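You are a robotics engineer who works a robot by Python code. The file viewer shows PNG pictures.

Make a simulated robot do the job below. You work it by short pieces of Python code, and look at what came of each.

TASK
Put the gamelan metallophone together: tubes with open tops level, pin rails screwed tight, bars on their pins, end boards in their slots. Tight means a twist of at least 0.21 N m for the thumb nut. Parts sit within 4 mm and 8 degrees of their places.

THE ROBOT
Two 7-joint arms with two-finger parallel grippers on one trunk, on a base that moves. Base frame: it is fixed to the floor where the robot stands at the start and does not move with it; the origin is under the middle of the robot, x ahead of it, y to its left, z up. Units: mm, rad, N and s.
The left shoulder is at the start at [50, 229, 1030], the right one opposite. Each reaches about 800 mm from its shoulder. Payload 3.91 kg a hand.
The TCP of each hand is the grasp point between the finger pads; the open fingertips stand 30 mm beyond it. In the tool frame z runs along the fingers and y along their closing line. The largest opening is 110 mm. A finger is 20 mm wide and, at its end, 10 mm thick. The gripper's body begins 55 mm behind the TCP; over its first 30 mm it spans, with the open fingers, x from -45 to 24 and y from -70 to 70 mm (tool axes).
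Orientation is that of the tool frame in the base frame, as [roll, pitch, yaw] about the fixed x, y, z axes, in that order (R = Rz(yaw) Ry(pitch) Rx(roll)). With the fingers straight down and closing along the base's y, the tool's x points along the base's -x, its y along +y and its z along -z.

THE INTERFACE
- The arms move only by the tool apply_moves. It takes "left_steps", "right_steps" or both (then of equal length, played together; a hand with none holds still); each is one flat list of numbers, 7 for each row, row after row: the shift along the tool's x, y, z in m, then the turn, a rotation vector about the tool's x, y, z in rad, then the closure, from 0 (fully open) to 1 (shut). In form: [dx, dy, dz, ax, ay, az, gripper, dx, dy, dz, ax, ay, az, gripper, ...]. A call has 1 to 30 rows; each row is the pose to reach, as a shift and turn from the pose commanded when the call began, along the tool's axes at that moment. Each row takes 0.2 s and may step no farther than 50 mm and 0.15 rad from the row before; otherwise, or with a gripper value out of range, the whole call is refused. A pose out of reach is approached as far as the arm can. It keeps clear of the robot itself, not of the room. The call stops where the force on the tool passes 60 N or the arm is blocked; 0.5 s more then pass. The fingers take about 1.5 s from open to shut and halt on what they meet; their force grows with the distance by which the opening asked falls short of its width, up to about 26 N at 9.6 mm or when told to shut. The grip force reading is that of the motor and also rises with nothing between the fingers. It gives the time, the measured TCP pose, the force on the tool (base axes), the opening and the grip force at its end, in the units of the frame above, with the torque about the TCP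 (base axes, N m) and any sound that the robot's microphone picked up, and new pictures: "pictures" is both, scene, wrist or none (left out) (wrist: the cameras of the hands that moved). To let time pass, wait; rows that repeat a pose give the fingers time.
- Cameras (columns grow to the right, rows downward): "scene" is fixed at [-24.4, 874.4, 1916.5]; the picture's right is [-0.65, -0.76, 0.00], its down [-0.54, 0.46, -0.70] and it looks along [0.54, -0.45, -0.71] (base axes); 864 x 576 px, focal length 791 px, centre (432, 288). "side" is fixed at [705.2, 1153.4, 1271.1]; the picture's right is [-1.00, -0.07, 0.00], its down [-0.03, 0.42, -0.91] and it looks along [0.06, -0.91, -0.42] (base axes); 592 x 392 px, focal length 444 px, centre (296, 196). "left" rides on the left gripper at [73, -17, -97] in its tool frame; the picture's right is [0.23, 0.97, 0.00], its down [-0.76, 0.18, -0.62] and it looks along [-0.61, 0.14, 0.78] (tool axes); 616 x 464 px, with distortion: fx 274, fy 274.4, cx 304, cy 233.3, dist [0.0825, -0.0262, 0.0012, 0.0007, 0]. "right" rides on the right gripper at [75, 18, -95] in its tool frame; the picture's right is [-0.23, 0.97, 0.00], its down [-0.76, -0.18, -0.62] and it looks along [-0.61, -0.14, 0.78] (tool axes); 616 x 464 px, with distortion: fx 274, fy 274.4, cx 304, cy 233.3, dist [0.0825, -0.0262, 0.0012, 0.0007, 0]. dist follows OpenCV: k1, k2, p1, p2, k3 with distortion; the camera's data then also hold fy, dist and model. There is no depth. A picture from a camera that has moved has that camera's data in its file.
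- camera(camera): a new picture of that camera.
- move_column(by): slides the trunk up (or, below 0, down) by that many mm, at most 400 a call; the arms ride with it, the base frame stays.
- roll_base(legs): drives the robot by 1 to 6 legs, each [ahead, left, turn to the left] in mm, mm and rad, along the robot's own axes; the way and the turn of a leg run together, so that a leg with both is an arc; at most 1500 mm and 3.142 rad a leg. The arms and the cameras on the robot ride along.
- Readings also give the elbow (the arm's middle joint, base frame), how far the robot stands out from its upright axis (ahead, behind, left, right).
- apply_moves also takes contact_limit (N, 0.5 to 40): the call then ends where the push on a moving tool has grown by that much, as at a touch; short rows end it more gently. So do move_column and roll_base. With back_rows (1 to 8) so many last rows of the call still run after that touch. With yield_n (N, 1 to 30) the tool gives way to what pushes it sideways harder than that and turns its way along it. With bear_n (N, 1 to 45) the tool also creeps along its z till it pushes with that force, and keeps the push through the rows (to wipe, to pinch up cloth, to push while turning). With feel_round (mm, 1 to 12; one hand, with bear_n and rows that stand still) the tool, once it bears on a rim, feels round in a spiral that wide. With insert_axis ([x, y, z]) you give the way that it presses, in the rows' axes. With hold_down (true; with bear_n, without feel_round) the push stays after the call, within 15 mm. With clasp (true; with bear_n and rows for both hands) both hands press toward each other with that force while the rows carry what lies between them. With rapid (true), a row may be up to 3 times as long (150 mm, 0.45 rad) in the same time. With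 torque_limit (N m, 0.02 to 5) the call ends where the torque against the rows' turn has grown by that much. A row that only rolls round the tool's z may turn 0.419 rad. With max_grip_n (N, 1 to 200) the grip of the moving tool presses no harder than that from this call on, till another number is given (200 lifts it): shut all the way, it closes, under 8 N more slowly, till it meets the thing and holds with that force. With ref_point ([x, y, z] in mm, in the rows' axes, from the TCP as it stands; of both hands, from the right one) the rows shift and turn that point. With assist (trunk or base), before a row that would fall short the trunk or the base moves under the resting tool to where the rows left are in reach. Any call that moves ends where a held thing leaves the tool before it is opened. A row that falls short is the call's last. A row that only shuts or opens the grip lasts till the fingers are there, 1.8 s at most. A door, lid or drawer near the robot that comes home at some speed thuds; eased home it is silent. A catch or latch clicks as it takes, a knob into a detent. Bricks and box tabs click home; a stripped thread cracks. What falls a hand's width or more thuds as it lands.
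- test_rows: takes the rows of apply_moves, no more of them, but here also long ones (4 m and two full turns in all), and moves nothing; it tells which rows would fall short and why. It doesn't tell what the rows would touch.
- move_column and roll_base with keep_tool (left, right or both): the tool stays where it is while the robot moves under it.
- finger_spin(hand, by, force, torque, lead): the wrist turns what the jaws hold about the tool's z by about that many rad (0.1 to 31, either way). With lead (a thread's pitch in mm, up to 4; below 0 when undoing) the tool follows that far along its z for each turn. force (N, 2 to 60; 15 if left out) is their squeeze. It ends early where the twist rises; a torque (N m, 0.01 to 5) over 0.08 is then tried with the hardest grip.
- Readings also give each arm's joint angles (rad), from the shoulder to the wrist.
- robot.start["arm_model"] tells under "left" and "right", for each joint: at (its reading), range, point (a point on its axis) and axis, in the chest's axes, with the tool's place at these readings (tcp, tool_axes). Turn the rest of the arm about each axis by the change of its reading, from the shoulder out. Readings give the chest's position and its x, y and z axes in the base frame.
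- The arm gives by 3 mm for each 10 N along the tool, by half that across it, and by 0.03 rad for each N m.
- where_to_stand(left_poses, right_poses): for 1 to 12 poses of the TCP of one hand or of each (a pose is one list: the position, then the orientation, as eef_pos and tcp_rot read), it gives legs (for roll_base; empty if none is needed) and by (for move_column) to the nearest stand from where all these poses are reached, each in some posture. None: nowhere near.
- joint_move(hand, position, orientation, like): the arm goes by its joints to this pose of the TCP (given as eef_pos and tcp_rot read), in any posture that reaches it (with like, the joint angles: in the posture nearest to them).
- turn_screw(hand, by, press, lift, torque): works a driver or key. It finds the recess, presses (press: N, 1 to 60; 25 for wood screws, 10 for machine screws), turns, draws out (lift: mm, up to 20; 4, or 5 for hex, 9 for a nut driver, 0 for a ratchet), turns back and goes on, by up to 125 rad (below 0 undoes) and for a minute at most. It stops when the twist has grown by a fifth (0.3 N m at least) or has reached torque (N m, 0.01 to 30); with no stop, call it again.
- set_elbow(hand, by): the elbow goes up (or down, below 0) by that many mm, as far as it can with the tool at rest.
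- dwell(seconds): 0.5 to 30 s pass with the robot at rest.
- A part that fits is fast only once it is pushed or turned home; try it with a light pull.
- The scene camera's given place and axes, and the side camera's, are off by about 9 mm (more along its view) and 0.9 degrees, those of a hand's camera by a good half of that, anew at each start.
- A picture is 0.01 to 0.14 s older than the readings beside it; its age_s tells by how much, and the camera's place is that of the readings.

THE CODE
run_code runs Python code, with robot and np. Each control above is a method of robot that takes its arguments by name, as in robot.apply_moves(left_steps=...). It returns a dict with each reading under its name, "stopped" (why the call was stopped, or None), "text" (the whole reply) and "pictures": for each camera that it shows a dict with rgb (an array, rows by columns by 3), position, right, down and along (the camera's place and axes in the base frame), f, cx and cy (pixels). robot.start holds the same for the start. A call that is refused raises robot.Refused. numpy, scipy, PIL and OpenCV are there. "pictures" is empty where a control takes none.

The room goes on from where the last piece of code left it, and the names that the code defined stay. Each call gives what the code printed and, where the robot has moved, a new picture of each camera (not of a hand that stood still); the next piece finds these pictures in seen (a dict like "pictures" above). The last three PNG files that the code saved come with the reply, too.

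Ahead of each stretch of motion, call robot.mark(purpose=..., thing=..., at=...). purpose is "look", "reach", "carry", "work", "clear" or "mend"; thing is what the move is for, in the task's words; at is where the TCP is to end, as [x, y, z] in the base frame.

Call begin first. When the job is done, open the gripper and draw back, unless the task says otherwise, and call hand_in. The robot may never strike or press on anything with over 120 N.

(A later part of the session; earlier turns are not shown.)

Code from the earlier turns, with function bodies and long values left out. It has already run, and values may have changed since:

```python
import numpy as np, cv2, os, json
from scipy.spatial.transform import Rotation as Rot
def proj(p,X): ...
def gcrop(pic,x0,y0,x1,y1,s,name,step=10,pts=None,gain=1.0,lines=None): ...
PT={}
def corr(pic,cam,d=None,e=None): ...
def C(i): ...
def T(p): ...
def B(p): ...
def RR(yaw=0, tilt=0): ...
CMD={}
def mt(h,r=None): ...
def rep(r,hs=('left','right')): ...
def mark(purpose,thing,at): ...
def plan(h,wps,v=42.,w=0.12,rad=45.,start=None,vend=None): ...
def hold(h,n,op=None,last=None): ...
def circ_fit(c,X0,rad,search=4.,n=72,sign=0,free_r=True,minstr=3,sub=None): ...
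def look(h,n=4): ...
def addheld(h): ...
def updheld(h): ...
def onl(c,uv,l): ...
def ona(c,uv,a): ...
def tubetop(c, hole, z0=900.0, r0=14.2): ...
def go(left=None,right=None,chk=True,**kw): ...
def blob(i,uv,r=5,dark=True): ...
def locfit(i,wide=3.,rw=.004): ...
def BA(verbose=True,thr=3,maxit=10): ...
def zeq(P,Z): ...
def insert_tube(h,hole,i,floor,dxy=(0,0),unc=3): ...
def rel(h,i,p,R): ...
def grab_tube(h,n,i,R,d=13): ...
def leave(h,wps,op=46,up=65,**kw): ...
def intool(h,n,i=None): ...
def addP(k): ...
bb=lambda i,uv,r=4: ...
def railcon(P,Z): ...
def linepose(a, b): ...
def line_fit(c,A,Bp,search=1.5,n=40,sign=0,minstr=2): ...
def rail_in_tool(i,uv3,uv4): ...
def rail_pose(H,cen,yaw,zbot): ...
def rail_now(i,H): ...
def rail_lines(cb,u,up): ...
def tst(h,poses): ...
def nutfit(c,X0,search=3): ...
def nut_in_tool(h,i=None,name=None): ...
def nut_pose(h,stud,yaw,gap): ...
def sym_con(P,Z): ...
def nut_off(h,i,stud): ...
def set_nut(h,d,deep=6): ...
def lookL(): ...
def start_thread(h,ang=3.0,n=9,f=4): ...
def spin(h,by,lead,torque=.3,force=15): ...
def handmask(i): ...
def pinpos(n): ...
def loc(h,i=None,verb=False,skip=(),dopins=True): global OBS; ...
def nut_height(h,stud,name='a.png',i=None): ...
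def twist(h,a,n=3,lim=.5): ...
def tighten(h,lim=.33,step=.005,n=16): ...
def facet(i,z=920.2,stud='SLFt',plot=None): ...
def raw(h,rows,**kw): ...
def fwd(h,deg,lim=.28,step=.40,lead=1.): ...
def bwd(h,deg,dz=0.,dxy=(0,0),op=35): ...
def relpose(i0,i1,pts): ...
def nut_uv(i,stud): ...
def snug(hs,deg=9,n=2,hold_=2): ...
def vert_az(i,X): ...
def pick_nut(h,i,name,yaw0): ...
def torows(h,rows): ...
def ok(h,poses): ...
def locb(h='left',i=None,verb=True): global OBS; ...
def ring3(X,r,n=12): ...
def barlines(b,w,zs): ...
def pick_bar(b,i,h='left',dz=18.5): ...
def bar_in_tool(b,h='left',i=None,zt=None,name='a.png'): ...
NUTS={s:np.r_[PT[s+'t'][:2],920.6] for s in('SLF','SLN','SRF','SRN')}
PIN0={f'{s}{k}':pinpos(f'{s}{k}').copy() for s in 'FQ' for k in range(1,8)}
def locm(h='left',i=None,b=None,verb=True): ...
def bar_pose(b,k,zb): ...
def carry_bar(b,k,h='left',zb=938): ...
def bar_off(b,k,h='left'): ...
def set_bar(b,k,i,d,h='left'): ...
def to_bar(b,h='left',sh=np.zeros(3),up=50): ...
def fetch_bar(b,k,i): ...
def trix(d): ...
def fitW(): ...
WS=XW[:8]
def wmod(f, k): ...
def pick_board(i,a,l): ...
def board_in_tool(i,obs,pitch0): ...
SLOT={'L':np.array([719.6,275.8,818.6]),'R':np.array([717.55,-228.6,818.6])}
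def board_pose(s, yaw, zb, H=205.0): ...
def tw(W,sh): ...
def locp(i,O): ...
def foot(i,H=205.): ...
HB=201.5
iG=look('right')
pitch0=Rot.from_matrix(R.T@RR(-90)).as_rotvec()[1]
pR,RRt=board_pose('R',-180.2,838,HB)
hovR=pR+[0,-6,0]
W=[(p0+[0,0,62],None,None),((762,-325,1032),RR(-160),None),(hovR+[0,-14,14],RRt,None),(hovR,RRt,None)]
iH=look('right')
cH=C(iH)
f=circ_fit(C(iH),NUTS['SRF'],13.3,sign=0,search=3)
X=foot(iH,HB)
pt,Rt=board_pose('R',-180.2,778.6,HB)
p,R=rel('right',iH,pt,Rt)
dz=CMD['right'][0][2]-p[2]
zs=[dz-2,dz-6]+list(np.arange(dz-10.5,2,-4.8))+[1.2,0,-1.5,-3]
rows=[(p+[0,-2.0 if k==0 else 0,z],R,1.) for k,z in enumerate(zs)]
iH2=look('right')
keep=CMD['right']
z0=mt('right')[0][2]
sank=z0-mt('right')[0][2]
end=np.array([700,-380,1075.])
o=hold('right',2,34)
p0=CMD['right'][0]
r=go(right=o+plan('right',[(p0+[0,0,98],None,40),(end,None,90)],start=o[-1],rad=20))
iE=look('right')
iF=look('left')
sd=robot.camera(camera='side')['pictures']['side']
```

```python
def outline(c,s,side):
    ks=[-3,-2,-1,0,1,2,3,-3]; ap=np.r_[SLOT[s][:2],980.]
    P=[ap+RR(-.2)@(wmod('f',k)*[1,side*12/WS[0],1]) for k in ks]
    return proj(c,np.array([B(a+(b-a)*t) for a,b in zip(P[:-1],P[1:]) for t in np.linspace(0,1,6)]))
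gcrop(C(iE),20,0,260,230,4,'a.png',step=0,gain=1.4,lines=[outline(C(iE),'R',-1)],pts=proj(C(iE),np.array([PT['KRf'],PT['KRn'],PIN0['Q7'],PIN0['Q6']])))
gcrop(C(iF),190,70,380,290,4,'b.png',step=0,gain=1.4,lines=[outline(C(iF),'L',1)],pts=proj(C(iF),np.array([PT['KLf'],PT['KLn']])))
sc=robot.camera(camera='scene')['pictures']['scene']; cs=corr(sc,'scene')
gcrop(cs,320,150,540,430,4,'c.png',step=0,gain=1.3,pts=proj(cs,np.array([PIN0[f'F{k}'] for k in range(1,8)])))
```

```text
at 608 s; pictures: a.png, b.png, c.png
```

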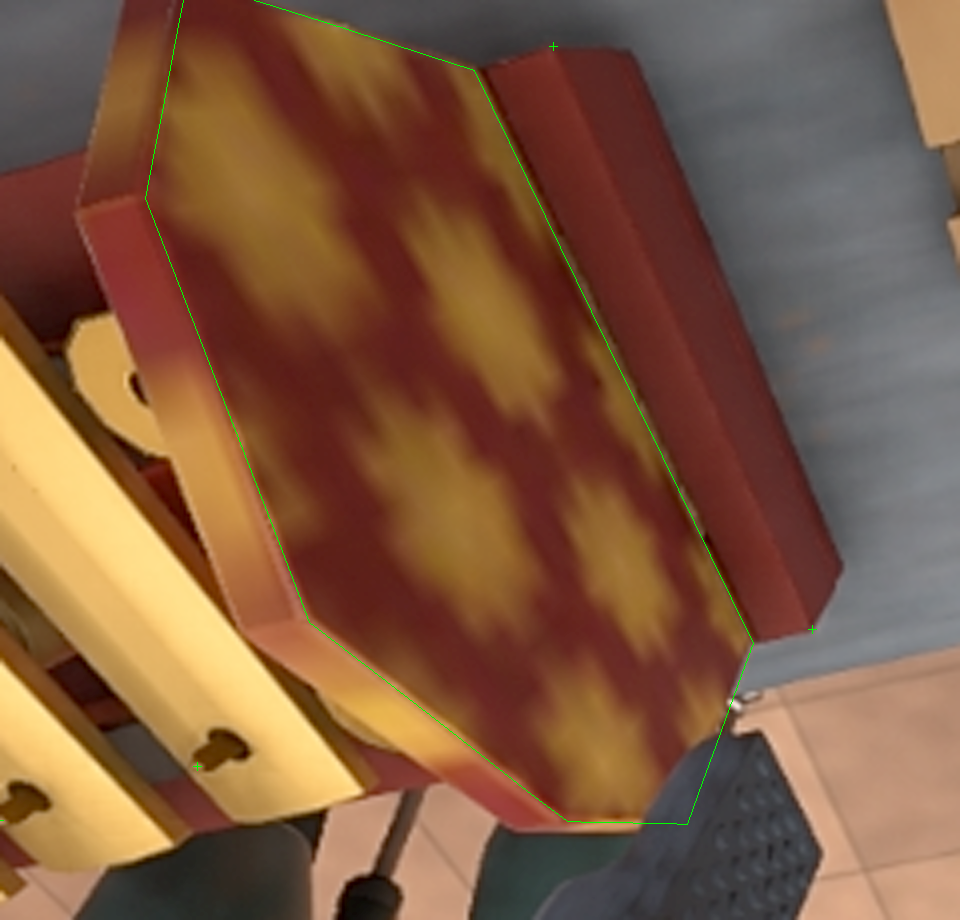

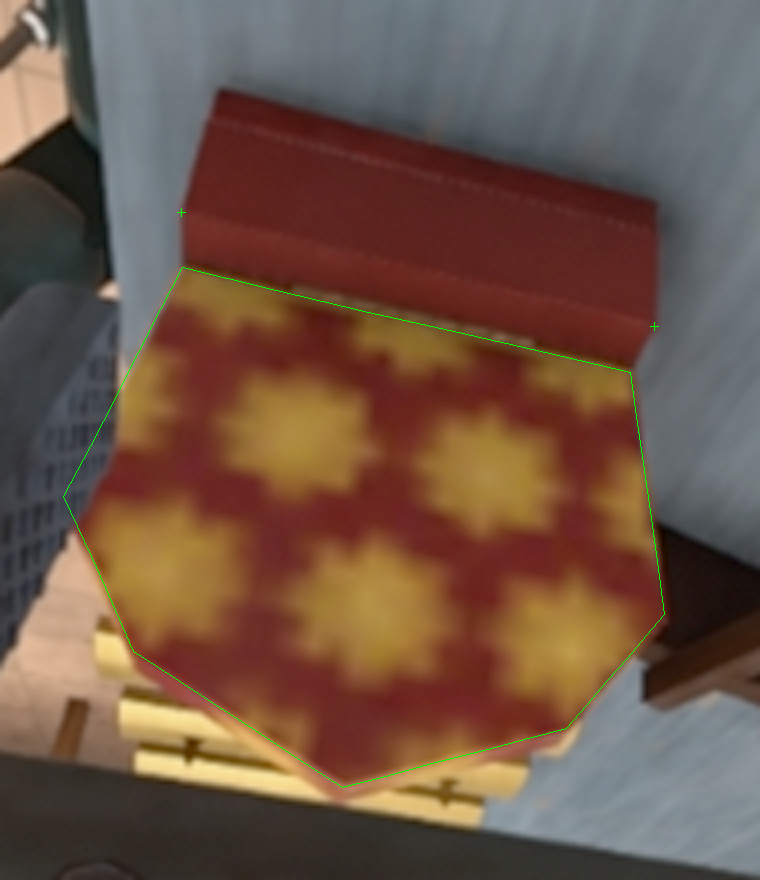

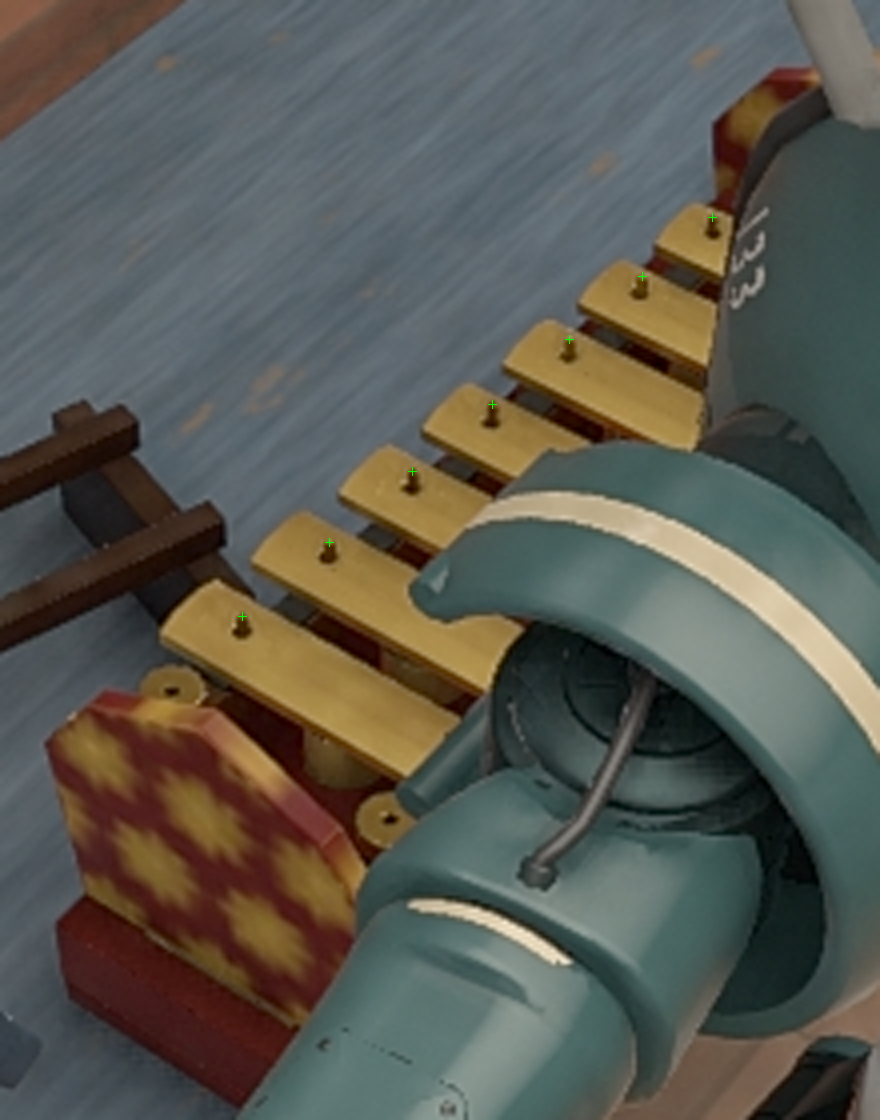

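Request:
hand_in()

```text
Handed in.
```

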